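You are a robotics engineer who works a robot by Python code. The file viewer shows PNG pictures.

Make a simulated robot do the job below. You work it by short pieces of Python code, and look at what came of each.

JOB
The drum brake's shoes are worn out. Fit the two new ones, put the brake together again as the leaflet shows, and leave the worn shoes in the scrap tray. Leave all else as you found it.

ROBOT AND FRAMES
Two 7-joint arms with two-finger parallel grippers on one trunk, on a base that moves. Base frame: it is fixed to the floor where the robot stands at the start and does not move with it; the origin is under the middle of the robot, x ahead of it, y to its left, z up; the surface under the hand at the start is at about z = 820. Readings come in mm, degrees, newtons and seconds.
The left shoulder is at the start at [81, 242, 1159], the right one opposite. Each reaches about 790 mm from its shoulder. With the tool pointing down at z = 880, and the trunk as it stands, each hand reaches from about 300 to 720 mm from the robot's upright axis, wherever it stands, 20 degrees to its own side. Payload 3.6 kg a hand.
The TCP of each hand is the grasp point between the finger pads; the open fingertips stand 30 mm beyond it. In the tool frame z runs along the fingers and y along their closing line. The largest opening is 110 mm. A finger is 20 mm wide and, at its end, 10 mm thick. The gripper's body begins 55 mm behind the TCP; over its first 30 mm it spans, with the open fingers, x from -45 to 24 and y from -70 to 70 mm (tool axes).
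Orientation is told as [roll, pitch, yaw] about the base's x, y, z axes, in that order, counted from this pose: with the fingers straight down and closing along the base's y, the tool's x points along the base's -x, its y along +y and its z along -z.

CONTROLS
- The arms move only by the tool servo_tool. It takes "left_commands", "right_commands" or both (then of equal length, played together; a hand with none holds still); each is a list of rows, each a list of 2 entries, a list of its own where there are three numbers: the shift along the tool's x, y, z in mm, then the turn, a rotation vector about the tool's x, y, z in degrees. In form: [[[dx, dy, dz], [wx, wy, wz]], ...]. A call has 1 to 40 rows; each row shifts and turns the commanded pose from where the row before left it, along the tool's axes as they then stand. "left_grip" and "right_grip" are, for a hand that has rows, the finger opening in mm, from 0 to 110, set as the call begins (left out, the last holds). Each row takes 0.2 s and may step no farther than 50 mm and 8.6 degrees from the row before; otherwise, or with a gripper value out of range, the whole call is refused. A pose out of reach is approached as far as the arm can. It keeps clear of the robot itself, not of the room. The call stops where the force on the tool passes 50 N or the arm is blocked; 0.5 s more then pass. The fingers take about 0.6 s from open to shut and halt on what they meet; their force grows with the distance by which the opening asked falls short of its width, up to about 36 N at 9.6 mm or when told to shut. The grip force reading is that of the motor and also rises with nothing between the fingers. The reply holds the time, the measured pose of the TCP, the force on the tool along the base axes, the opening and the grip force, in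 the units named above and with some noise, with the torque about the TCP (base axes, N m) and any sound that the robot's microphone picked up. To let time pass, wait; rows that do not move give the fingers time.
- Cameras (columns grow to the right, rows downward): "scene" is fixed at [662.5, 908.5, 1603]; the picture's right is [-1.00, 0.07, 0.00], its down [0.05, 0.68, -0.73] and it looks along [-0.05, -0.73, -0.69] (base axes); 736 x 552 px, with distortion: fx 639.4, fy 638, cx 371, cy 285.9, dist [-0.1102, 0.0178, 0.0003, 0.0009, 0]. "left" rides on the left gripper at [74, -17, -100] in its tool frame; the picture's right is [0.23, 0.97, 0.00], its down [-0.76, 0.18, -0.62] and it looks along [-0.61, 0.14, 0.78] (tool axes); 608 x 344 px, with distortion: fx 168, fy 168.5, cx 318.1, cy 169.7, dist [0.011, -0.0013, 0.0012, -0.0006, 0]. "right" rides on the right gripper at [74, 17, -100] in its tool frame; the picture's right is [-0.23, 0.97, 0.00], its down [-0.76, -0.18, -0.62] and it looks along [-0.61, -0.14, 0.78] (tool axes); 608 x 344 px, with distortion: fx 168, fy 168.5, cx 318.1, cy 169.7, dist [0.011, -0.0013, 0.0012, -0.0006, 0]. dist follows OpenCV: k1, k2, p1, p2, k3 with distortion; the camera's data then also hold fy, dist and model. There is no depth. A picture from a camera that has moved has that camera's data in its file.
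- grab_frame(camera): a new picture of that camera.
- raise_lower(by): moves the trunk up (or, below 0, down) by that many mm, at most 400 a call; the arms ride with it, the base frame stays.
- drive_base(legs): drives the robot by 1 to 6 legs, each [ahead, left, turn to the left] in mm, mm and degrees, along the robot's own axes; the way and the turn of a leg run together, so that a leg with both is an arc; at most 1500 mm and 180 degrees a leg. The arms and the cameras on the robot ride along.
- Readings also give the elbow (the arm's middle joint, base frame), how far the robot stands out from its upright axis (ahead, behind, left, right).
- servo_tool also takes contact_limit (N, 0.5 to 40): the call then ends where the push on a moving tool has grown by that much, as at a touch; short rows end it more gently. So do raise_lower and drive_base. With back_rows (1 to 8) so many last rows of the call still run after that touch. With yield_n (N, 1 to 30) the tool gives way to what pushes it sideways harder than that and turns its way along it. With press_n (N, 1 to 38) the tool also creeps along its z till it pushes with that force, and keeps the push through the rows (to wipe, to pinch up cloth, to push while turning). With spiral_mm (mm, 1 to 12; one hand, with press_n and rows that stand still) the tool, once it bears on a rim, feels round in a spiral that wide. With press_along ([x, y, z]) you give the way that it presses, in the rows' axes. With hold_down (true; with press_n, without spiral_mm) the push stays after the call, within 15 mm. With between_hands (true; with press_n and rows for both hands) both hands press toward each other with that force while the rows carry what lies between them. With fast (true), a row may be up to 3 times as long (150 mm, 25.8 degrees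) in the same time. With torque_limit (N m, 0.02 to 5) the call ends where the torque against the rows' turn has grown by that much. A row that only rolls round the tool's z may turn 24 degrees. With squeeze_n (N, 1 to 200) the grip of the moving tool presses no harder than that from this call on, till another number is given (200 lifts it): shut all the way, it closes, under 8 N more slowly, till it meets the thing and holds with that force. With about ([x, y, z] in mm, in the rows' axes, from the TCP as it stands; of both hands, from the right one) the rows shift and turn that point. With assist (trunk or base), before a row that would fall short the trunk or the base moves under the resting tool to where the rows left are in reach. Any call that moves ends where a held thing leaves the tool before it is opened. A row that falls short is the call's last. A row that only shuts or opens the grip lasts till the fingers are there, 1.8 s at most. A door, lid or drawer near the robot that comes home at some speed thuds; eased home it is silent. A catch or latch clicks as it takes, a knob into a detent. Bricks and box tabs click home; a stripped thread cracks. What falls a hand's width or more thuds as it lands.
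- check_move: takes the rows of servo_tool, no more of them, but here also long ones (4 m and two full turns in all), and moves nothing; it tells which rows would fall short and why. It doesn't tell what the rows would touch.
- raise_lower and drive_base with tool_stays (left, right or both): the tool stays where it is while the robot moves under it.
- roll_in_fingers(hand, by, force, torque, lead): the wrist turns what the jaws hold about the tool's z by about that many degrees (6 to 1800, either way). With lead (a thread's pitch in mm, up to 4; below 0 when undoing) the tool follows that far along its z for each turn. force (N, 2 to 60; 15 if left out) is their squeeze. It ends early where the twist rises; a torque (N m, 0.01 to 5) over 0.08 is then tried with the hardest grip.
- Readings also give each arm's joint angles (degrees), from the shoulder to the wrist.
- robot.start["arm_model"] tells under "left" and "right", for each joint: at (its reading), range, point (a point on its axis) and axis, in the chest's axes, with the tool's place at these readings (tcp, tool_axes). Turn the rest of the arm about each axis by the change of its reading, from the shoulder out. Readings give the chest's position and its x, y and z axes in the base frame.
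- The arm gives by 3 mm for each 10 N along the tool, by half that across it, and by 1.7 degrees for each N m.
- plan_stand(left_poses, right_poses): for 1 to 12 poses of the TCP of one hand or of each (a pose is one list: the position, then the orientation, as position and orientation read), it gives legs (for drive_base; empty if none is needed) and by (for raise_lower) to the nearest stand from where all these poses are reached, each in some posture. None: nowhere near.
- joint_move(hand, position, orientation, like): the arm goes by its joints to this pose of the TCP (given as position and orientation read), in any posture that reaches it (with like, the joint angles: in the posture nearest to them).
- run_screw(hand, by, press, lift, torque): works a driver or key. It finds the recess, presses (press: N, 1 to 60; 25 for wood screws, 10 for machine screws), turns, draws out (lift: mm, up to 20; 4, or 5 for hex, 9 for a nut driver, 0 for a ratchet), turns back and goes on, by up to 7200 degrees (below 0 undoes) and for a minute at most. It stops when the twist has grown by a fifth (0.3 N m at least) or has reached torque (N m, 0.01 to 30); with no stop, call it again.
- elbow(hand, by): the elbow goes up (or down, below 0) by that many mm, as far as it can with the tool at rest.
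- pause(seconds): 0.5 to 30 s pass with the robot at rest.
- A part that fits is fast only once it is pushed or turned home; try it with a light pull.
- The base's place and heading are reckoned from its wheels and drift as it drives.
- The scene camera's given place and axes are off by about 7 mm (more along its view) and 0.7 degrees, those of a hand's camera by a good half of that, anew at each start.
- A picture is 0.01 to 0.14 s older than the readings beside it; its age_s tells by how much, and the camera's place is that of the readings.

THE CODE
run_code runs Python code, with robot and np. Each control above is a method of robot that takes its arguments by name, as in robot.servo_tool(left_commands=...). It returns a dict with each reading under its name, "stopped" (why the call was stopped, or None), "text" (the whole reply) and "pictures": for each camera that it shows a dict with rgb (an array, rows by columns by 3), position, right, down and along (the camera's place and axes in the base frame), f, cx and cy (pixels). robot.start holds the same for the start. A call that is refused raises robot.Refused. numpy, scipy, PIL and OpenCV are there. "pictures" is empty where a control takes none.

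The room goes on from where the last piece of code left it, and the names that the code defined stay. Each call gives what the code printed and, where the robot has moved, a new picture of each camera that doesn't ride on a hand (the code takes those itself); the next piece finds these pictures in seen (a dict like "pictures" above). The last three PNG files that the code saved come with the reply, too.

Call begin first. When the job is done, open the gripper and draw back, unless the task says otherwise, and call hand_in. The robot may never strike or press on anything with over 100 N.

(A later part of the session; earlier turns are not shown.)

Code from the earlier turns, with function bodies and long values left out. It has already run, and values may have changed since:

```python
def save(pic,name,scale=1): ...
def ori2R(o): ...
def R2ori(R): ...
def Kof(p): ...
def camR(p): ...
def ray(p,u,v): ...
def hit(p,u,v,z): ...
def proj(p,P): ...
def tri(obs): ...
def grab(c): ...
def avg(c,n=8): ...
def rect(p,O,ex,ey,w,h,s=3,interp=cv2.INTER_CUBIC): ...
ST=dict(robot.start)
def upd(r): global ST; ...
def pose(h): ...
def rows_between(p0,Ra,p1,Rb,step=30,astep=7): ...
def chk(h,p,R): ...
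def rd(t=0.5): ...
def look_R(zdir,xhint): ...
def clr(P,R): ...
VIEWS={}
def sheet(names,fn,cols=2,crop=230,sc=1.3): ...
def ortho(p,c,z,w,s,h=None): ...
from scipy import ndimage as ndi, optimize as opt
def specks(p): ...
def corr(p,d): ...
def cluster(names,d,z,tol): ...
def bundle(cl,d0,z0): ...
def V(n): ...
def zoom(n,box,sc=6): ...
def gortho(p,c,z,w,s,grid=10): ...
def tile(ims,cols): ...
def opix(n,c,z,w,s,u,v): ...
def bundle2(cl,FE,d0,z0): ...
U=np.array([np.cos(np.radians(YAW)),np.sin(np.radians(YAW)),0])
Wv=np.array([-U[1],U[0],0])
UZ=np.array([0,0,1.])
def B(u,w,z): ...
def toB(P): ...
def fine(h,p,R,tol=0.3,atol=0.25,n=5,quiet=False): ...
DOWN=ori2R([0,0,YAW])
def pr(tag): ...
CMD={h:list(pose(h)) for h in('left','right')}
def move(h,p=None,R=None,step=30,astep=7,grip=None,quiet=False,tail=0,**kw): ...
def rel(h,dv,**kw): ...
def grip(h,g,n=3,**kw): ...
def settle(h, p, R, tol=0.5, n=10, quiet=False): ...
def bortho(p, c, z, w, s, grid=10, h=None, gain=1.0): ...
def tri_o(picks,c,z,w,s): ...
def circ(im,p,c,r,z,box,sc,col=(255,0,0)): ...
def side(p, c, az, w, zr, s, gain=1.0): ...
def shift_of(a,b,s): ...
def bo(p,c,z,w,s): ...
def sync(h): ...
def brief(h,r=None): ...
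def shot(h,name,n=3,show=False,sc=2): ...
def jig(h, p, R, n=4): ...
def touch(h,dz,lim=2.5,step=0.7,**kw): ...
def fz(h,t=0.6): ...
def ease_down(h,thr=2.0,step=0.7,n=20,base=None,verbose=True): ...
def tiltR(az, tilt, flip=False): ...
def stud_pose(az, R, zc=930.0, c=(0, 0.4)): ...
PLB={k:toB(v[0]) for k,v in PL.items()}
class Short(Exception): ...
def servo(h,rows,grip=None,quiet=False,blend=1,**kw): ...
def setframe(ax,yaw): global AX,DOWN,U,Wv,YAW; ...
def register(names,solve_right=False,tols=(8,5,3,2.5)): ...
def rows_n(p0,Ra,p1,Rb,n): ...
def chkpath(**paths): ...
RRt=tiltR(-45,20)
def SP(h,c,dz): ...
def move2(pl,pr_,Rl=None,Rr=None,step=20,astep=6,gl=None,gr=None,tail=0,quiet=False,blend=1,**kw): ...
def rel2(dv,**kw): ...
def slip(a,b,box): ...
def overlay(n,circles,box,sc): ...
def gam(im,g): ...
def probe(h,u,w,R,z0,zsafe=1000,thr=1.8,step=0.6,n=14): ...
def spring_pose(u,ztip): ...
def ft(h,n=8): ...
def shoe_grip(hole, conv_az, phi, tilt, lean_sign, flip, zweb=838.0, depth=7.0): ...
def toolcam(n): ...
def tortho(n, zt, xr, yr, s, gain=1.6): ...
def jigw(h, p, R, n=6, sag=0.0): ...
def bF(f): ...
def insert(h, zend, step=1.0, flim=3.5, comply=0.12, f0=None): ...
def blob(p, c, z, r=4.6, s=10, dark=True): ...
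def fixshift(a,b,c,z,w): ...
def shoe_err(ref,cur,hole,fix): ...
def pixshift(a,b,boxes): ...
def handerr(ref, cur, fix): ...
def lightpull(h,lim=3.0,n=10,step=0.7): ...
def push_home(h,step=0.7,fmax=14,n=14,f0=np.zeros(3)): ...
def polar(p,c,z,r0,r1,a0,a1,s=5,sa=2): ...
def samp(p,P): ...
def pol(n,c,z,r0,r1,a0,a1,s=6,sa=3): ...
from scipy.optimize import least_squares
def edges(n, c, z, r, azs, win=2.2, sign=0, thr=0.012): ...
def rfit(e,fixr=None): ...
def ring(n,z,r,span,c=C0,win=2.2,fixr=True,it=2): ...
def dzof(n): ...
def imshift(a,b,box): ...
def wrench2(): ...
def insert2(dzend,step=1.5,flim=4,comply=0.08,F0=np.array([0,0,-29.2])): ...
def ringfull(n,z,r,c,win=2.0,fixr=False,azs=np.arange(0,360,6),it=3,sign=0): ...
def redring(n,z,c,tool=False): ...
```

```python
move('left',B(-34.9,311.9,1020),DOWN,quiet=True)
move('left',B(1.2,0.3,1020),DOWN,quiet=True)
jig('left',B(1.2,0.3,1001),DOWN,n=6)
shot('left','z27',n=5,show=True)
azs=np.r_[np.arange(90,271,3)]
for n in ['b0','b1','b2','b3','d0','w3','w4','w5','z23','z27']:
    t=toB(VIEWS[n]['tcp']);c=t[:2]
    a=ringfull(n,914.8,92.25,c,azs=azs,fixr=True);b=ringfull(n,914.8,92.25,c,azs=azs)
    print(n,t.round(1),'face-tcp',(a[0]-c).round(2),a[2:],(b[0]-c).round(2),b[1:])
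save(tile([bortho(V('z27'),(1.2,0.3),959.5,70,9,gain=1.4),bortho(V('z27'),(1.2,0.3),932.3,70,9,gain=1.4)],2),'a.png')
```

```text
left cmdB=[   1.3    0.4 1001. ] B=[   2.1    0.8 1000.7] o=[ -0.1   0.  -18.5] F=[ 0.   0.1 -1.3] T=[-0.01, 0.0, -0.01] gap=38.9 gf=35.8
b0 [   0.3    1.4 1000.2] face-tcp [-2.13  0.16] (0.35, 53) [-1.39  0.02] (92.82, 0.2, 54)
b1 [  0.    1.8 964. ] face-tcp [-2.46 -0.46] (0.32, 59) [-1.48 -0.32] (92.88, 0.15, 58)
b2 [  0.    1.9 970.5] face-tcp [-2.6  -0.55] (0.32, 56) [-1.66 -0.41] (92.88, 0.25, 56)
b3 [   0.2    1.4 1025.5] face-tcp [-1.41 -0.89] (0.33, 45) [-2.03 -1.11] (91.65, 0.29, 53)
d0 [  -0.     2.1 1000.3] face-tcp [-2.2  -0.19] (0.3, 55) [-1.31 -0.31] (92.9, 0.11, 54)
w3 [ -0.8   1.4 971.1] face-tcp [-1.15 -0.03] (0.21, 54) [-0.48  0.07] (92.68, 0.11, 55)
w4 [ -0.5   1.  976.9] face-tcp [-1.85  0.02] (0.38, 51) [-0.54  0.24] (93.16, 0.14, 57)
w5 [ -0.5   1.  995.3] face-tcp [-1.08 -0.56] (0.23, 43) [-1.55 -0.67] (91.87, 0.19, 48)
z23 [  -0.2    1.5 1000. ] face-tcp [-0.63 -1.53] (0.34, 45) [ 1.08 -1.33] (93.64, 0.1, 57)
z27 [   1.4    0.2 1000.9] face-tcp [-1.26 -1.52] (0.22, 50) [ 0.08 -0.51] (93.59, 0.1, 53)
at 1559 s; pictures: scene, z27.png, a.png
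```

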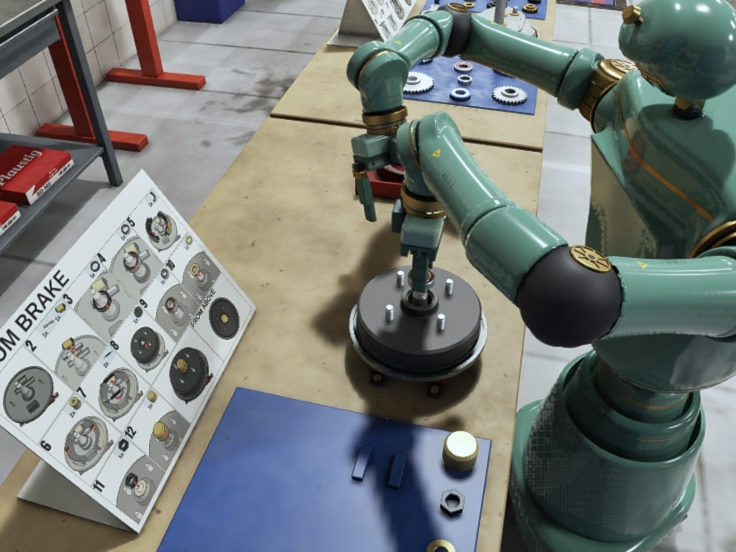

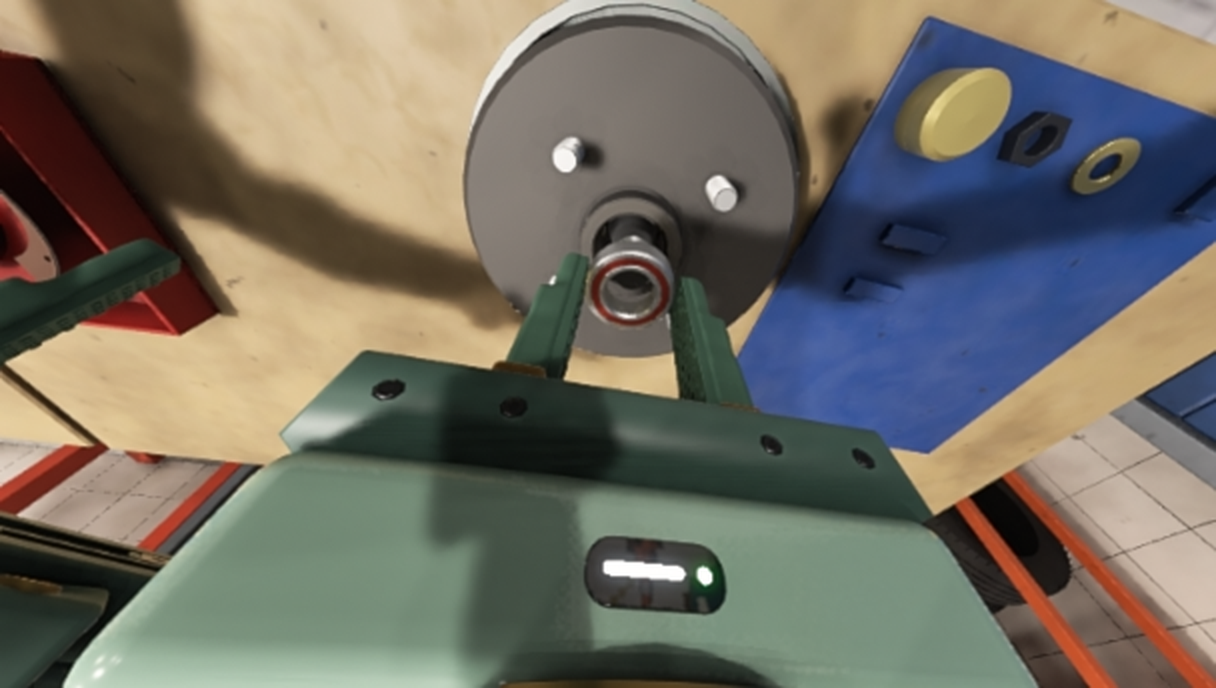

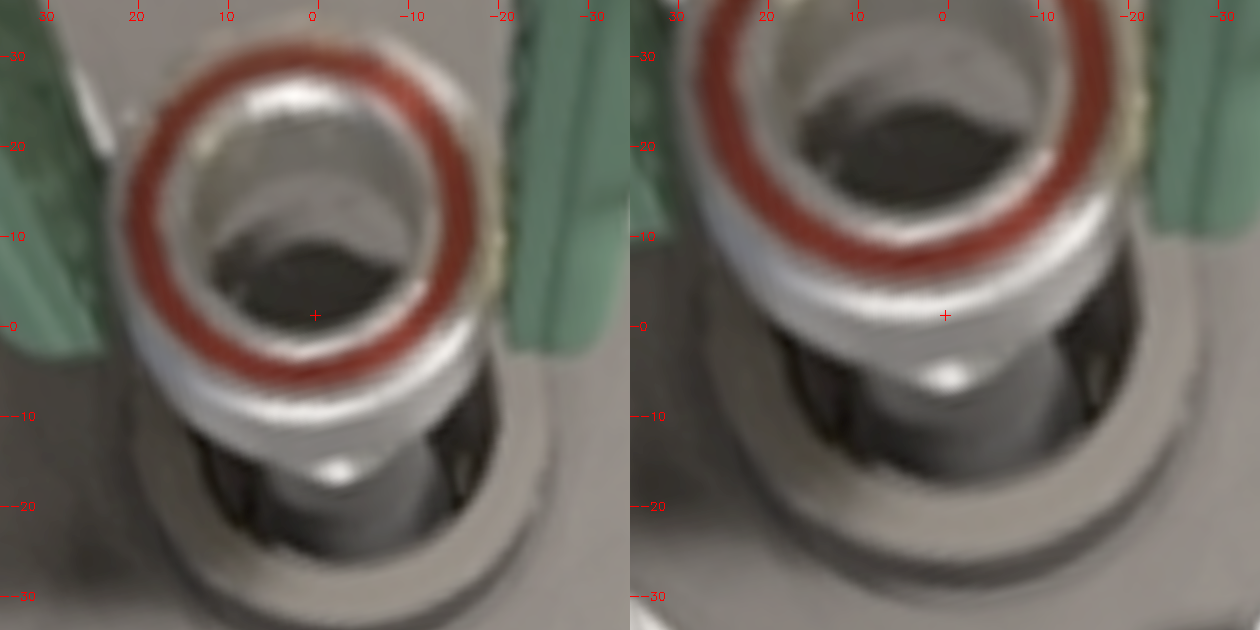

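```python
move('left',B(1.7,0.2,1000),DOWN,quiet=True,blend=0,tail=2)
f0=fz('left',1.0);print(f0)
ok=insert('left',964,step=1.5,flim=3,comply=0.12,f0=f0);print(ok)
shot('left','z28',n=4)
save(tile([gam(zoom(n,(260,80,380,190),5),1.5) for n in ['b1','z28']],2),'a.png')
```

```text
[-0.16  0.1  -0.86]
   [  1.7   0.2 998.5] 999.2 [ 0.5  0.  -0.3] [-0.3  0.9  0. ] 
   [  1.7   0.2 997. ] 996.9 [ 0.3 -0.2  0.5] [ 3.5 -0.9 -1. ] 
   [  1.7   0.2 995.5] 994.7 [ 0.3 -0.6 -0.2] [ 0.3 -0.9 -1. ] 
   [  1.7   0.2 994. ] 993.4 [ 0.3 -0.2 -0.1] [-4.7 -1.6  1. ] 
   [  1.7   0.2 992.5] 993.0 [ 0.2 -0.3 -0. ] [-0.3  4.1  2. ] 
   [  1.7   0.2 991. ] 991.6 [ 0.8 -0.5 -0.3] [ 1.6 -1.6 -1. ] 
   [  1.7   0.2 989.5] 989.4 [0.4 0.2 0.2] [-1.6  1.6 -1. ] 
   [  1.7   0.2 988. ] 988.7 [ 0.1 -0.2  0. ] [-2.8 -1.  -1. ] 
   [  1.7   0.2 986.5] 987.5 [ 0.1 -0.1 -0.1] [-2.9  2.2  2. ] 
   [  1.7   0.2 985. ] 985.7 [-0.2  0.1 -0.2] [-0.9 -0.3  0. ] 
   [  1.7   0.2 983.5] 983.0 [ 0.3 -0.  -0.3] [1.9 0.6 1. ] 
   [  1.7   0.2 982. ] 982.5 [-0.  -0.1 -0.1] [ 2.2 -0.3 -2. ] 
   [  1.7   0.2 980.5] 981.6 [ 0.1 -0.  -0.1] [-1.   2.8  1. ] 
   [  1.7   0.2 979. ] 980.3 [ 0.1 -0.1  0. ] [ 5.7 -1.3  3. ] 
   [  1.7   0.2 977.5] 977.8 [0.6 0.3 0. ] [-3.2 -3.2  0. ] 
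   [  1.7   0.2 976. ] 976.0 [ 0.6 -0.  -0.1] [-1.6  1.6  3. ] 
   [  1.7   0.2 974.5] 974.7 [-0.5 -0.3  0.8] [1.3 2.5 0. ] 
   [  1.7   0.2 973. ] 974.2 [-2.   0.4  4.2] [ 9.5 15.8 -2. ] 
False
at 1574 s; pictures: scene, a.png
```

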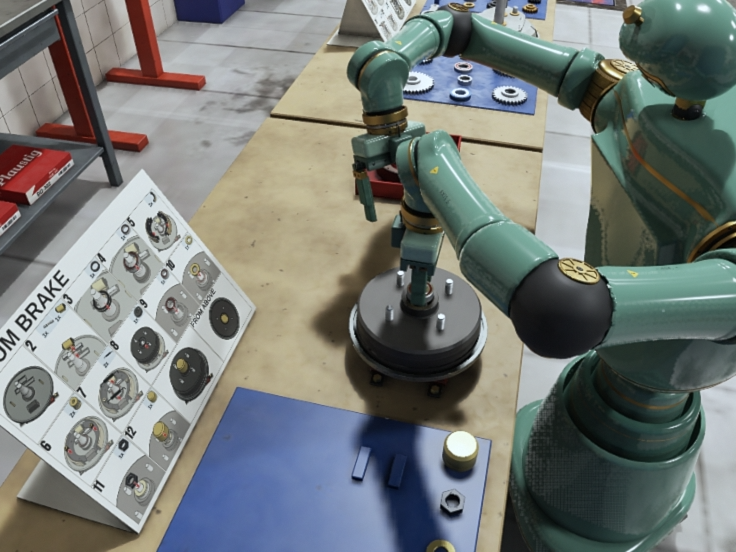

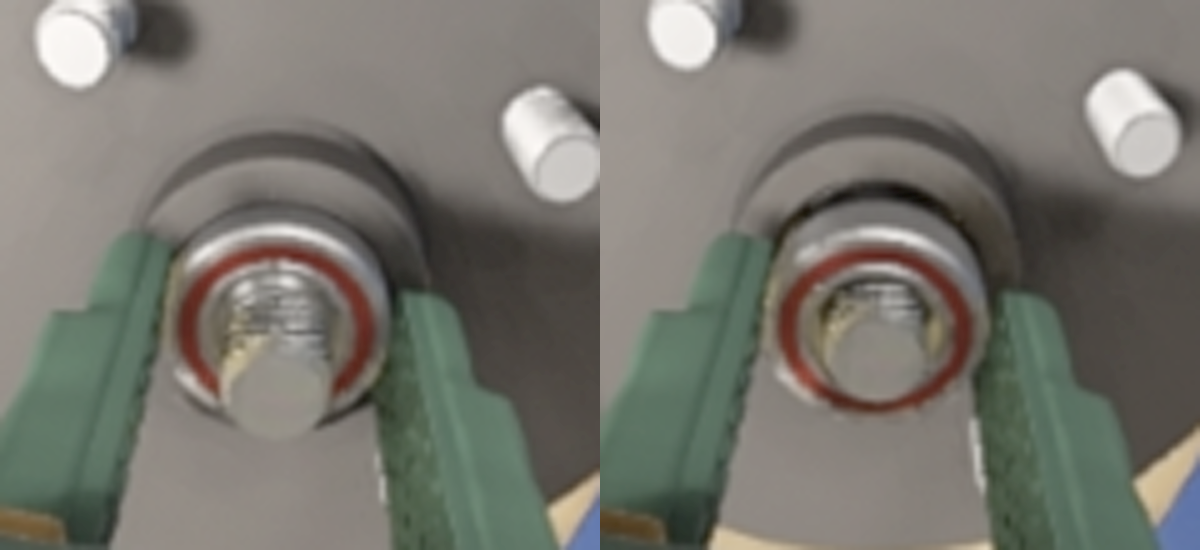

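```python
rel('left',[0,0,2],quiet=True,blend=0)
rel('left',-0.7*U+0.2*Wv,quiet=True,blend=0,tail=2)
ok=insert('left',964,step=1.0,flim=3,comply=0.15,f0=f0);print(ok)
shot('left','z29',n=4)
save(tile([gam(zoom(n,(260,80,380,190),5),1.5) for n in ['b1','z29']],2),'a.png')
```

```text
[  1.    0.4 974. ] 973.8 [ 0.2  0.2 -0.5] [ 1.3 -0.6  2. ] 
   [  1.    0.4 973. ] 973.7 [-1.6  0.2  2. ] [0.6 7.6 1. ] 
   [  0.8   0.4 972. ] 971.2 [-0.  -0.1 -0.1] [ 2.2 -0.3 -1. ] 
   [  0.8   0.4 971. ] 971.5 [-0.7  0.8  0.2] [ 5.1  0.6 -3. ] 
   [  0.8   0.4 970. ] 969.2 [-1.5  0.4  0.1] [ 3.8  4.4 -1. ] 
   [  0.5   0.5 969. ] 969.0 [ 0.  -0.  -0.1] [2.5 1.9 2. ] 
   [  0.5   0.5 968. ] 966.7 [ 0.1 -0.4  0.1] [1.9 3.8 1. ] 
   [  0.5   0.5 967. ] 966.0 [ 0.  -0.3  1. ] [-1.6 -1.6  5. ] 
   [  0.5   0.5 966. ] 965.6 [ 1.  -0.3  0.5] [ 0.6 -1.9  1. ] 
   [  0.5   0.5 965. ] 965.6 [-0.4 -0.3  0.4] [-3.5 -2.2  0. ] 
   [  0.5   0.5 964. ] 965.1 [0.7 0.1 1.2] [-0.3 -2.2  1. ] 
True
at 1583 s; pictures: scene, a.png
```

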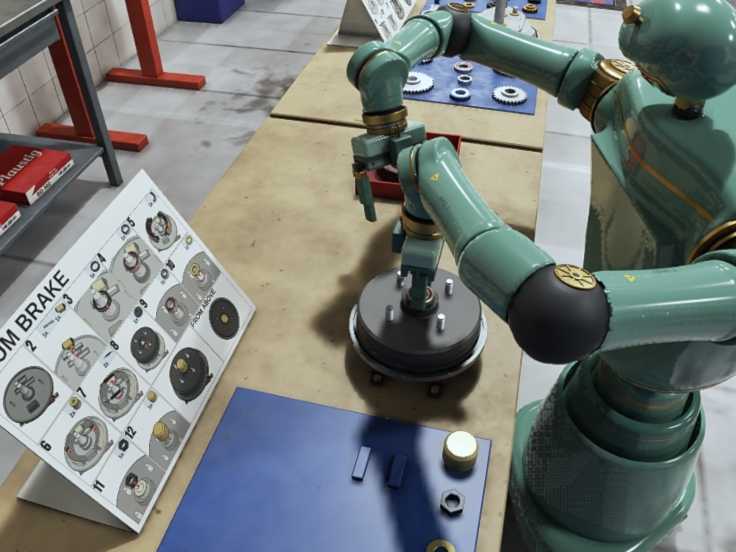

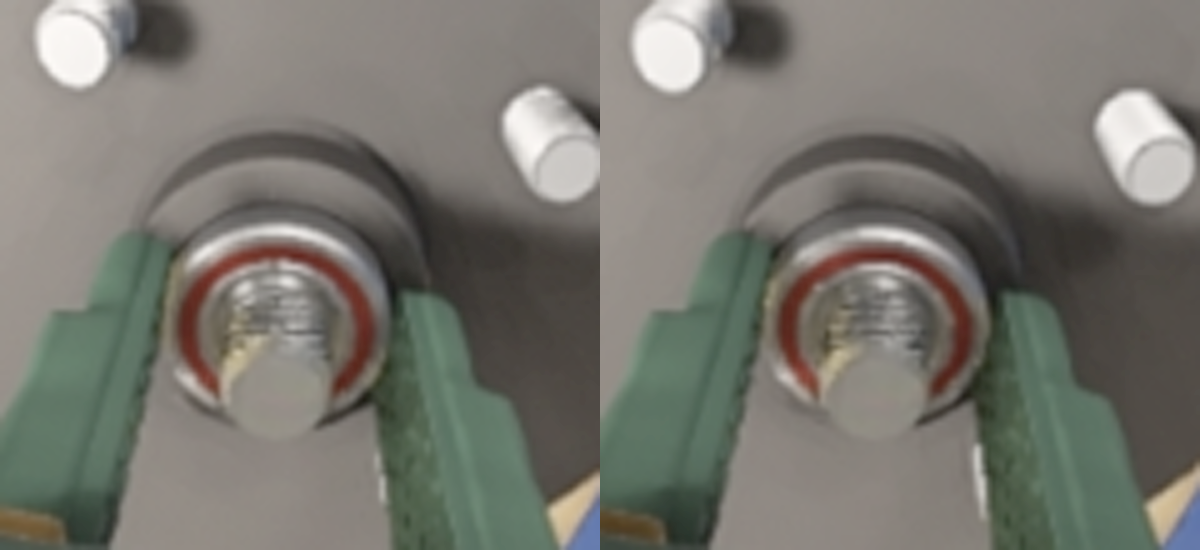

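```python
push_home('left',step=0.6,fmax=6,n=5,f0=f0)
move('left',B(0.5,0.5,964),quiet=True,blend=0,tail=1)
grip('left',54,n=4)
print(toB(CMD['left'][0]))
move('left',B(0.5,0.5,1000),DOWN,step=10)
shot('left','z30',n=5)
print(redring('b0',941,(0,1.5)),toB(VIEWS['b0']['tcp']),redring('z30',941,(0,0.5)),toB(VIEWS['z30']['tcp']))
save(tile([gam(zoom(n,(260,70,380,180),5),1.5) for n in ['b0','z30']],2),'a.png')
save(tile([gam(zoom(n,(260,80,380,190),4),1.5) for n in ['w1','w3','w4','w5','w6']],3),'b.png')
```

```text
push [  0.5   0.5 963.4] 965.1 [-0.7 -0.1  2.8] [-1.3 -2.5  1. ] 
  push [  0.5   0.5 962.8] 964.2 [0.3 0.3 4.4] [-4.1 -6.6 -1. ] 
  push [  0.5   0.5 962.2] 964.2 [0.6 0.3 3.7] [-0.9 -0.3  1. ] 
  push [  0.5   0.5 961.6] 964.2 [0.5 0.7 7. ] [-1.6 -1.6  1. ] 
left cmdB=[  0.5   0.5 964. ] B=[ -0.3   1.1 963.7] o=[  0.   -0.4 -18.5] F=[0.2 0.2 0.6] T=[0.01, -0.03, 0.01] gap=54.1 gf=0.0 |left_mean force: [0.18, 0.01, 0.14]
[  0.5   0.5 964. ]
left cmdB=[   0.7    0.6 1000.1] B=[   1.8    1.1 1000.8] o=[  0.1  -0.4 -18.6] F=[ 0.1 -0.3 -0.2] T=[0.02, 0.01, 0.0] gap=54.1 gf=0.0
[-0.11  1.57 15.46] [   0.34    1.37 1000.18] [ 1.18  0.69 15.49] [   1.01    0.65 1000.2 ]
at 1590 s; pictures: scene, a.png, b.png
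```

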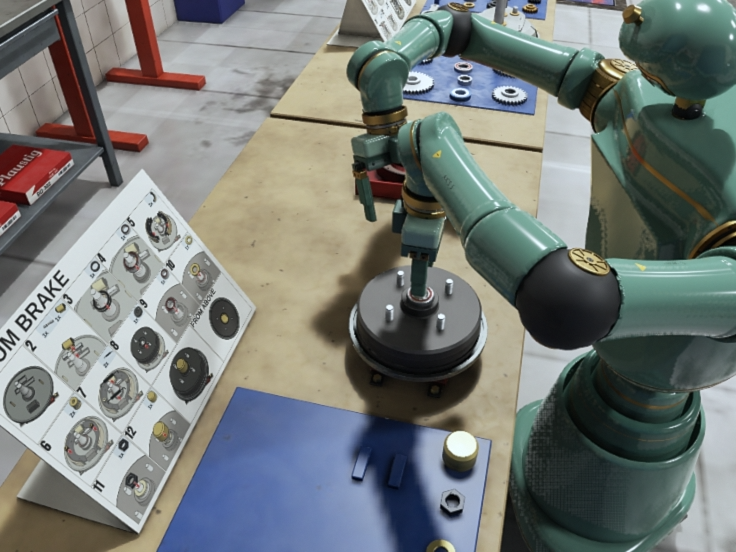

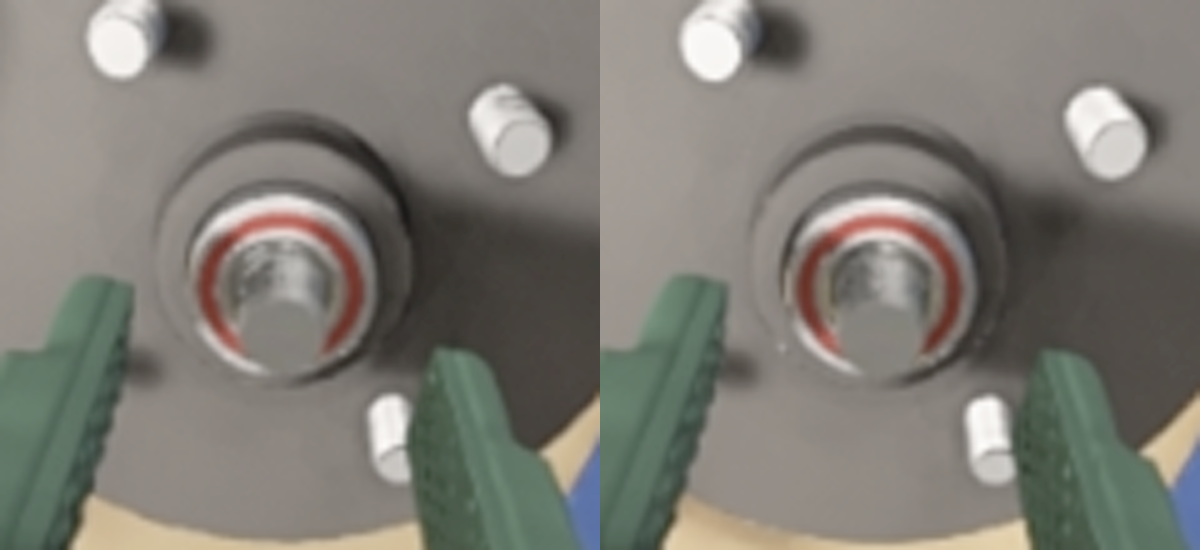

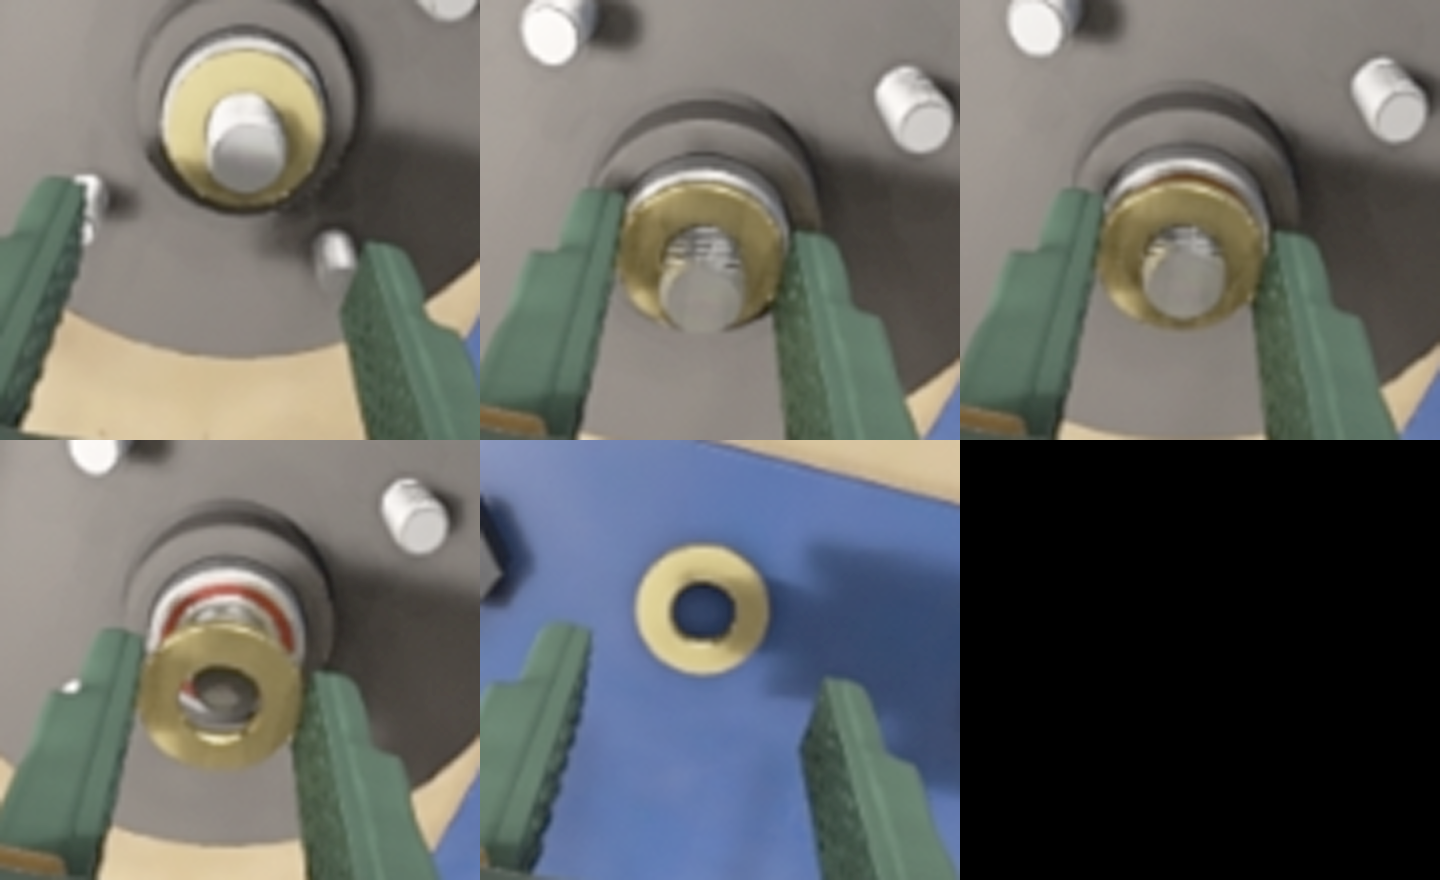

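```python
def yellowring(n,z,c,tool=False,R=24,thr=0.10):
    s=8
    if tool: im=rect(toolcam(n),np.array([R,-R,z],float),np.array([0,1.,0]),np.array([-1.,0,0]),2*R,2*R,s).astype(float)
    else: im=rect(V(n),B(c[0]+R,c[1]+R,z),-Wv,-U,2*R,2*R,s).astype(float)
    y=(im[...,0]-im[...,2])/(im[...,0]+im[...,2]+20)
    m=ndi.binary_opening(y>thr,iterations=3);lab,k=ndi.label(m);m=lab==(1+np.argmax(ndi.sum(m,lab,range(1,k+1))))
    m=ndi.binary_fill_holes(m);e=m^ndi.binary_erosion(m);Y,X=np.nonzero(e)
    x=least_squares(lambda x:np.hypot(X-x[0],Y-x[1])-x[2],[R*s,R*s,18*s],loss='cauchy',f_scale=2).x
    if tool:return np.round([R-x[1]/s,-R+x[0]/s,x[2]/s],2)
    return np.round([c[0]+R-x[1]/s,c[1]+R-x[0]/s,x[2]/s],2)
move('left',B(0.5,0.5,1020),DOWN,quiet=True)
move('left',B(-98,335.1,1000),DOWN,quiet=True,grip=50)
move('left',B(-98,335.1,890),DOWN,quiet=True)
jig('left',B(-98,335.1,872),DOWN,n=4)
shot('left','A1',n=5,show=True)
print(yellowring('A1',827.8,(-98,335.1)),toB(VIEWS['A1']['tcp']),toB(CMD['left'][0]))
print(yellowring('w6',827.8,(-98,336.6)),toB(VIEWS['w6']['tcp']))
for n in ['w3','w4','w5']:print(n,yellowring(n,27.3,None,tool=True,thr=0.2))
```

```text
left cmdB=[-97.9 335.3 871.9] B=[-97.6 336.4 871.1] o=[  0.1  -0.1 -18.5] F=[ 1.1 -0.6  1.1] T=[-0.02, -0.02, -0.03] gap=50.2 gf=0.0
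[-96.27 335.46  18.7 ] [-97.76 335.79 872.01] [-97.95 335.27 871.88]
[-97.23 336.17  18.2 ] [-97.79 336.58 903.56]
w3 [-1.06 -0.09 18.46]
w4 [-0.36 -0.28 18.84]
w5 [-0.55  0.   18.79]
at 1597 s; pictures: scene, A1.png
```

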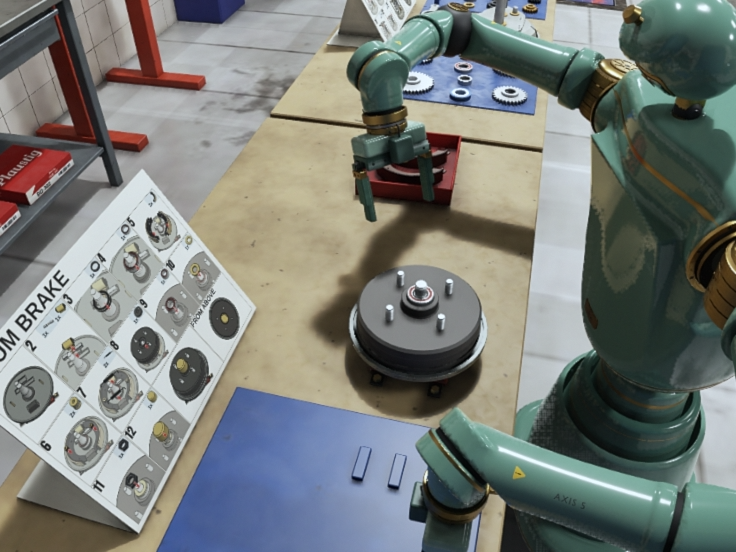

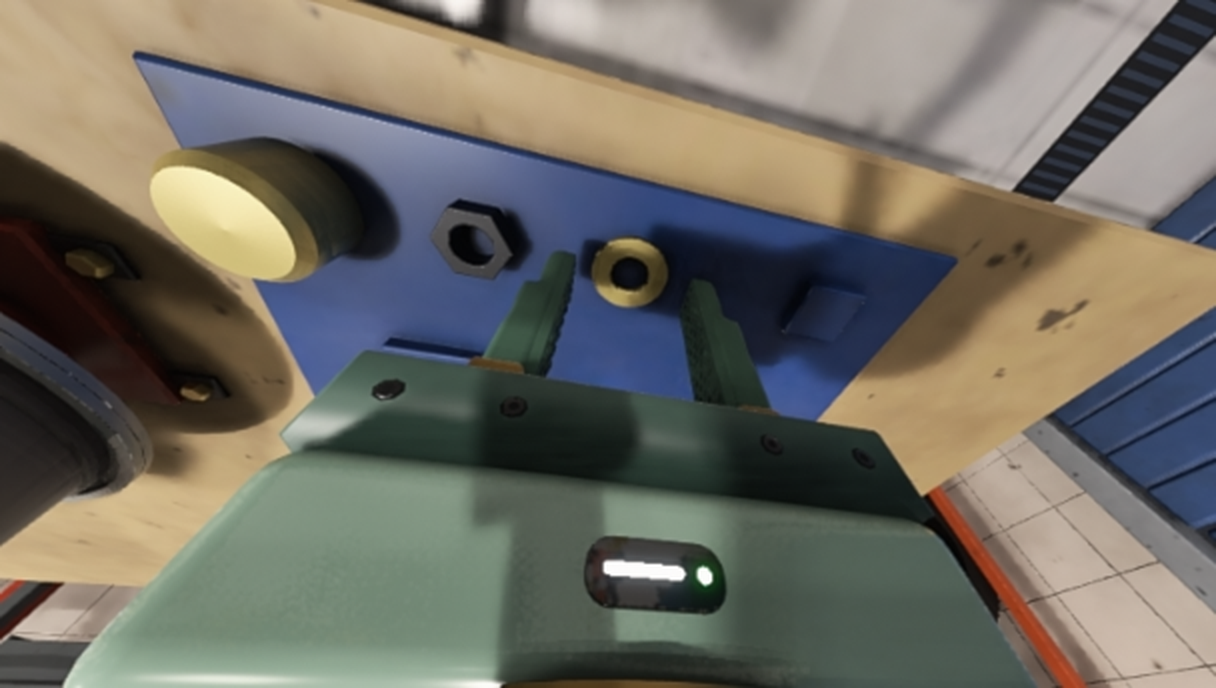

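```python
move('left',B(-96.8,335.1,859),DOWN,quiet=True,step=5,blend=0,grip=46,tail=1)
f0=fz('left',0.8)
ok=insert('left',852,step=0.7,flim=1.5,comply=0,f0=f0)
rel('left',[0,0,0.6],blend=0,tail=2)
shot('left','A2',n=4);print(yellowring('A2',27.3,None,tool=True))
grip('left',0,n=7,squeeze_n=20)
shot('left','A3',n=4)
rel('left',[0,0,4],step=1.5,blend=0,quiet=True)
rel('left',[0,0,20],step=5,blend=0,tail=2)
shot('left','A4',n=5);print(yellowring('A4',27.3,None,tool=True))
save(tile([tortho(n,27.3,(-30,30),(-30,30),7) for n in ['w5','A2','A4']],3),'a.png')
```

```text
[-96.8 335.1 858.3] 859.1 [ 0.1  0.1 -0.2] [-1.6  1.6  0. ] 
   [-96.8 335.1 857.6] 858.1 [-0.2  0.3 -0.2] [ 3.5 -0.9 -1. ] 
   [-96.8 335.1 856.9] 856.7 [ 0.2  0.2 -0.2] [-0.6 -1.3  1. ] 
   [-96.8 335.1 856.2] 855.8 [0.1 0.1 0.3] [-0.3 -2.2 -3. ] 
   [-96.8 335.1 855.5] 855.3 [0.  0.5 0.3] [-3.2  3.2  0. ] 
   [-96.8 335.1 854.8] 855.7 [0.  1.1 0. ] [ 0.9  0.3 -2. ] 
   [-96.8 335.1 854.1] 855.7 [-1.  -0.2  1.3] [-5.4  0.3  0. ] 
   [-96.8 335.1 853.4] 855.7 [-0.3  2.7  3.8] [-5.1  2.5 -4. ] 
left cmdB=[-96.8 335.1 854. ] B=[-96.6 336.2 855.7] o=[  0.1  -0.1 -18.5] F=[1.8 0.4 2.3] T=[-0.03, -0.02, 0.03] gap=46.0 gf=0.1 |left_mean force: [0.89, 1.04, 2.33]
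[-0.55  0.77 18.78]
left cmdB=[-96.8 335.1 854. ] B=[-96.4 336.3 855.7] o=[  0.1   0.  -18.5] F=[-0.3 -0.8  1.7] T=[0.02, -0.01, 0.05] gap=36.2 gf=17.8 |left_mean force: [-0.07, -0.01, 1.65]
left cmdB=[-96.8 335.1 878. ] B=[-97.5 334.6 877.8] o=[  0.1   0.  -18.5] F=[ 0.2 -0.2 -1.3] T=[0.06, 0.0, -0.03] gap=36.2 gf=16.9 |left_mean force: [-0.59, -0.12, -0.25]
[-0.14 -0.37 18.45]
at 1611 s; pictures: scene, a.png
```

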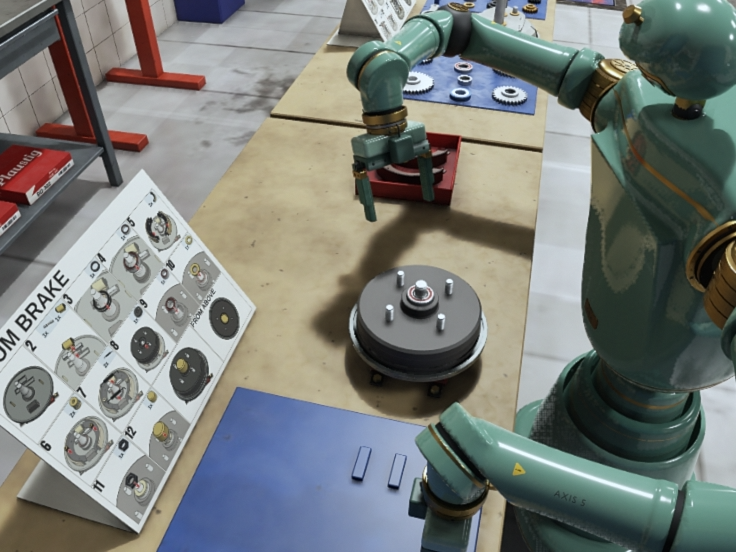

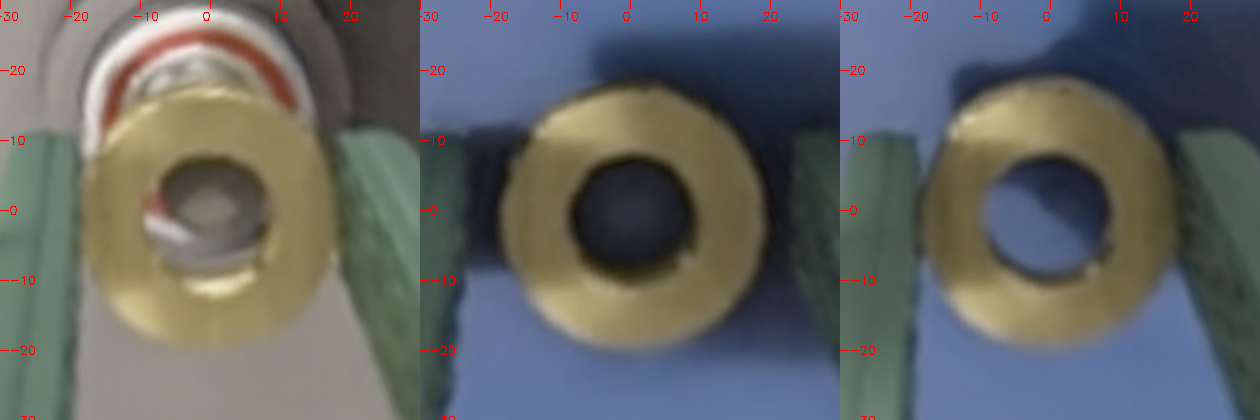

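```python
move('left',B(-96.8,335.1,1010),DOWN,quiet=True,step=20)
move('left',B(0.9,0.4,1010),DOWN,quiet=True,step=20)
jig('left',B(0.9,0.4,995.3),DOWN,n=6)
shot('left','A5',n=5)
print(yellowring('A5',27.3,None,tool=True,thr=0.2))
for n in ['w4','w5','A5']:
    t=toB(VIEWS[n]['tcp']);c=t[:2]
    a=ringfull(n,932.3,27.4,c,azs=np.arange(110,251,5),fixr=True)
    print(n,t.round(1),'hub-tcp',(a[0]-c).round(2),a[1:])
save(tile([gam(zoom(n,(270,90,365,175),7),1.5) for n in ['w5','A5']],2),'a.png')
```

```text
left cmdB=[  0.9   0.3 995.3] B=[  1.1  -0.1 995.7] o=[  0.1   0.  -18.5] F=[ 0.3  0.2 -1. ] T=[0.0, 0.02, 0.01] gap=36.2 gf=17.1
[-0.39 -0.1  18.72]
w4 [ -0.5   1.  976.9] hub-tcp [-0.26  0.54] (27.4, 0.1, 29)
w5 [ -0.5   1.  995.3] hub-tcp [-0.31  1.02] (27.4, 0.19, 29)
A5 [  1.   -0.2 995.4] hub-tcp [-0.41 -0.27] (27.4, 0.1, 29)
at 1621 s; pictures: scene, a.png
```

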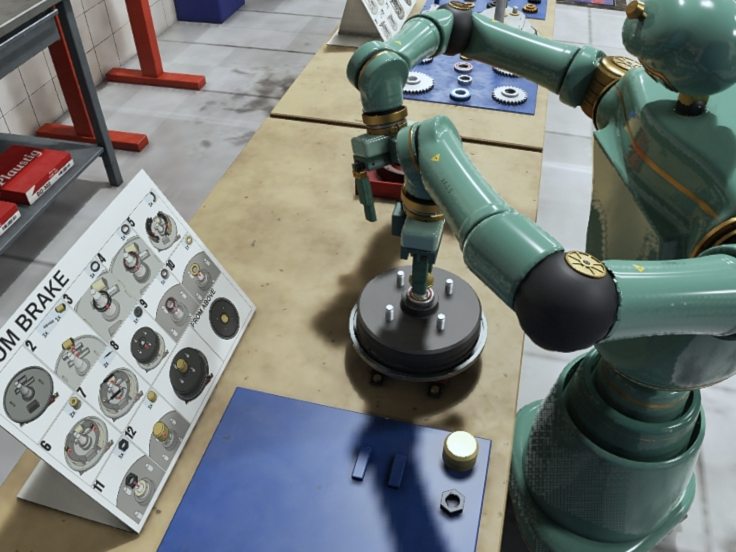

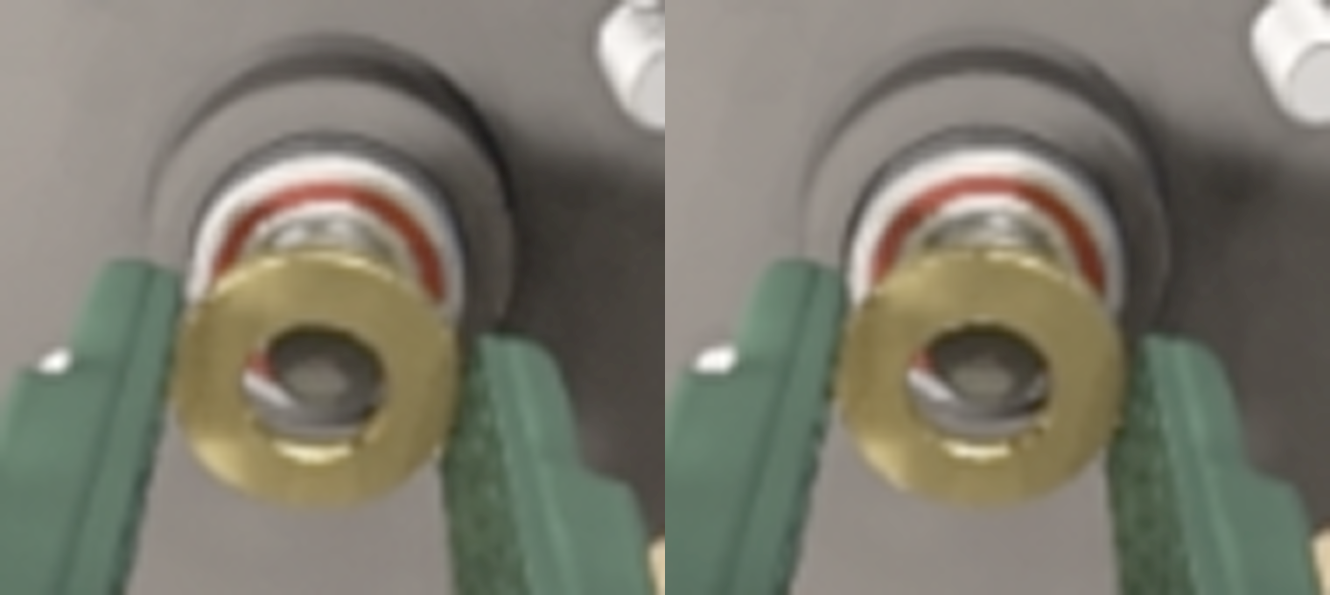

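```python
f0=fz('left',1.0)
ok=insert('left',985,step=1.0,flim=1.5,comply=0.15,f0=f0);print(ok)
shot('left','A6',n=3)
if ok:
    ok=insert('left',969.5,step=1.2,flim=1.8,comply=0.15,f0=f0);print(ok)
shot('left','A7',n=4)
save(tile([gam(zoom(n,(270,90,365,175),5),1.5) for n in ['A6','A7','w3']],3),'a.png')
```

```text
[  0.9   0.3 994.3] 994.4 [ 0.2 -0.1 -0.6] [-0.3  0.9 -2. ] 
   [  0.9   0.3 993.3] 993.4 [ 0.  -0.1 -0.1] [0. 0. 4.] 
   [  0.9   0.3 992.3] 992.1 [ 0.2 -0.4 -0.5] [ 0.3 -0.9  3. ] 
   [  0.9   0.3 991.3] 992.4 [ 0.2 -0.8 -0.2] [0.3 2.2 1. ] 
   [  0.9   0.3 990.3] 991.6 [ 0.3 -0.1  0.2] [-4.1  2.8  0. ] 
   [  0.9   0.3 989.3] 989.9 [-0.1 -0.1 -0.1] [2.5 1.9 3. ] 
   [  0.9   0.3 988.3] 987.0 [ 0.2 -0.6  0.3] [-0.6  5.1  2. ] 
   [  0.9   0.3 987.3] 987.7 [ 0.3 -0.6 -0.3] [ 1.  -2.8  2. ] 
   [  0.9   0.3 986.3] 985.7 [0.3 0.1 0.1] [-0.9 -0.3  0. ] 
   [  0.9   0.3 985.3] 984.2 [ 0.1  0.2 -0.1] [ 2.5 -1.3 -1. ] 
   [  0.9   0.3 985. ] 984.2 [-0.2  0.8 -0.2] [5.1 0.6 1. ] 
True
   [  0.9   0.3 983.8] 984.2 [-0.2  0.3 -0.3] [-2.2  0.3 -1. ] 
   [  0.9   0.3 982.6] 982.7 [ 0.5 -0.1  0. ] [ 0.3  5.4 -2. ] 
   [  0.9   0.3 981.4] 980.7 [ 0.7 -0.1 -0.4] [-0.9 -0.3  3. ] 
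   [  0.9   0.3 980.2] 980.1 [ 0.2 -0.3  0.5] [-0.6 -1.3  0. ] 
   [  0.9   0.3 979. ] 978.6 [ 0.4 -0.4  0.1] [-1.9  2.5 -3. ] 
   [  0.9   0.3 977.8] 977.7 [-0.1 -0.5  0. ] [-1.3 -2.5  3. ] 
   [  0.9   0.3 976.6] 977.5 [ 0.3 -0.4 -0.1] [ 1.9 -2.5  1. ] 
   [  0.9   0.3 975.4] 975.2 [-0.5  0.2 -0.1] [-2.2  0.3 -2. ] 
   [  0.9   0.3 974.2] 975.3 [-0.1  0.4 -0.6] [ 1.3 -0.6  0. ] 
   [  0.9   0.3 973. ] 973.8 [-0.1 -0.   0. ] [1.6 1.6 4. ] 
   [  0.9   0.3 971.8] 972.1 [ 0.2 -0.3 -0.2] [0.6 1.3 0. ] 
   [  0.9   0.3 970.6] 971.1 [ 0.6 -0.2  0.2] [ 2.8  1.  -1. ] 
   [  0.9   0.3 969.5] 971.0 [0.1 0.2 1.4] [ 4.7 -1.6  1. ] 
True
at 1640 s; pictures: scene, a.png
```

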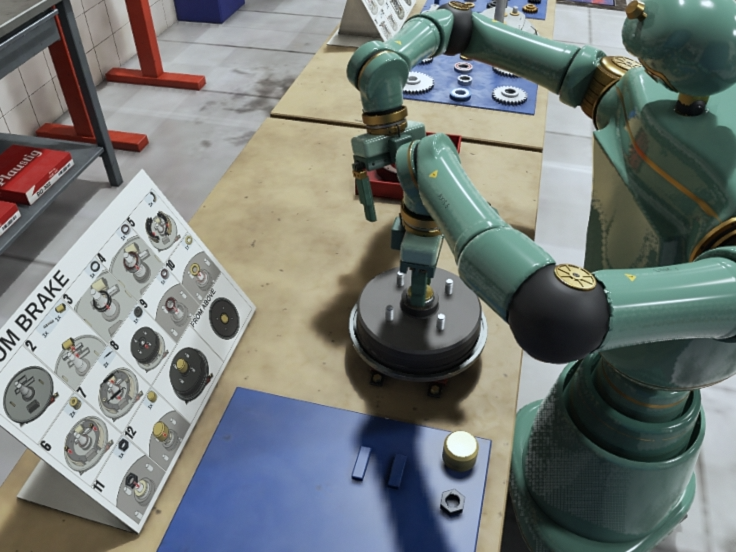

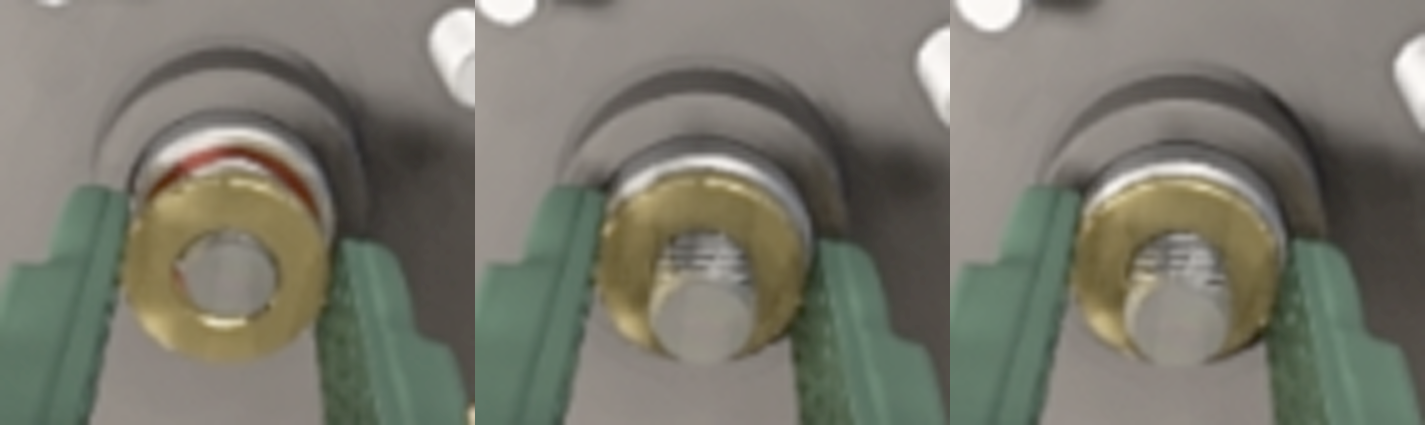

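```python
rel('left',[0,0,1.0],quiet=True,blend=0)
grip('left',50,n=5,squeeze_n=200)
move('left',B(0.9,0.3,1000),DOWN,step=10,quiet=True)
move('left',B(20,0.3,999.3),DOWN,step=10)
shot('left','A8',n=5)
save(tile([gam(zoom(n,(270,60,365,155),6),1.5) for n in ['w1','A8']],2),'a.png')
save(tile([gam(zoom(n,(265,85,375,185),4),1.5) for n in ['n5','n6','t0','n7','n8','n9']],3),'b.png')
print(ST['left_joint angles'])
```

```text
left cmdB=[  0.9   0.3 970.5] B=[  1.4  -0.4 970.8] o=[  0.    0.1 -19. ] F=[ 0.1  0.5 -0.7] T=[0.0, -0.02, 0.0] gap=49.9 gf=0.1 |left_mean force: [0.14, 0.07, 0.32]
left cmdB=[ 20.    0.2 999.3] B=[ 19.7  -0.1 999.5] o=[  0.    0.4 -18.4] F=[ 0.5  0.1 -0.6] T=[-0.04, -0.04, -0.03] gap=49.9 gf=0.1
[120.1, 19.5, -96.7, 96.5, 139.7, -106.0, 90.7]
at 1644 s; pictures: scene, a.png, b.png
```

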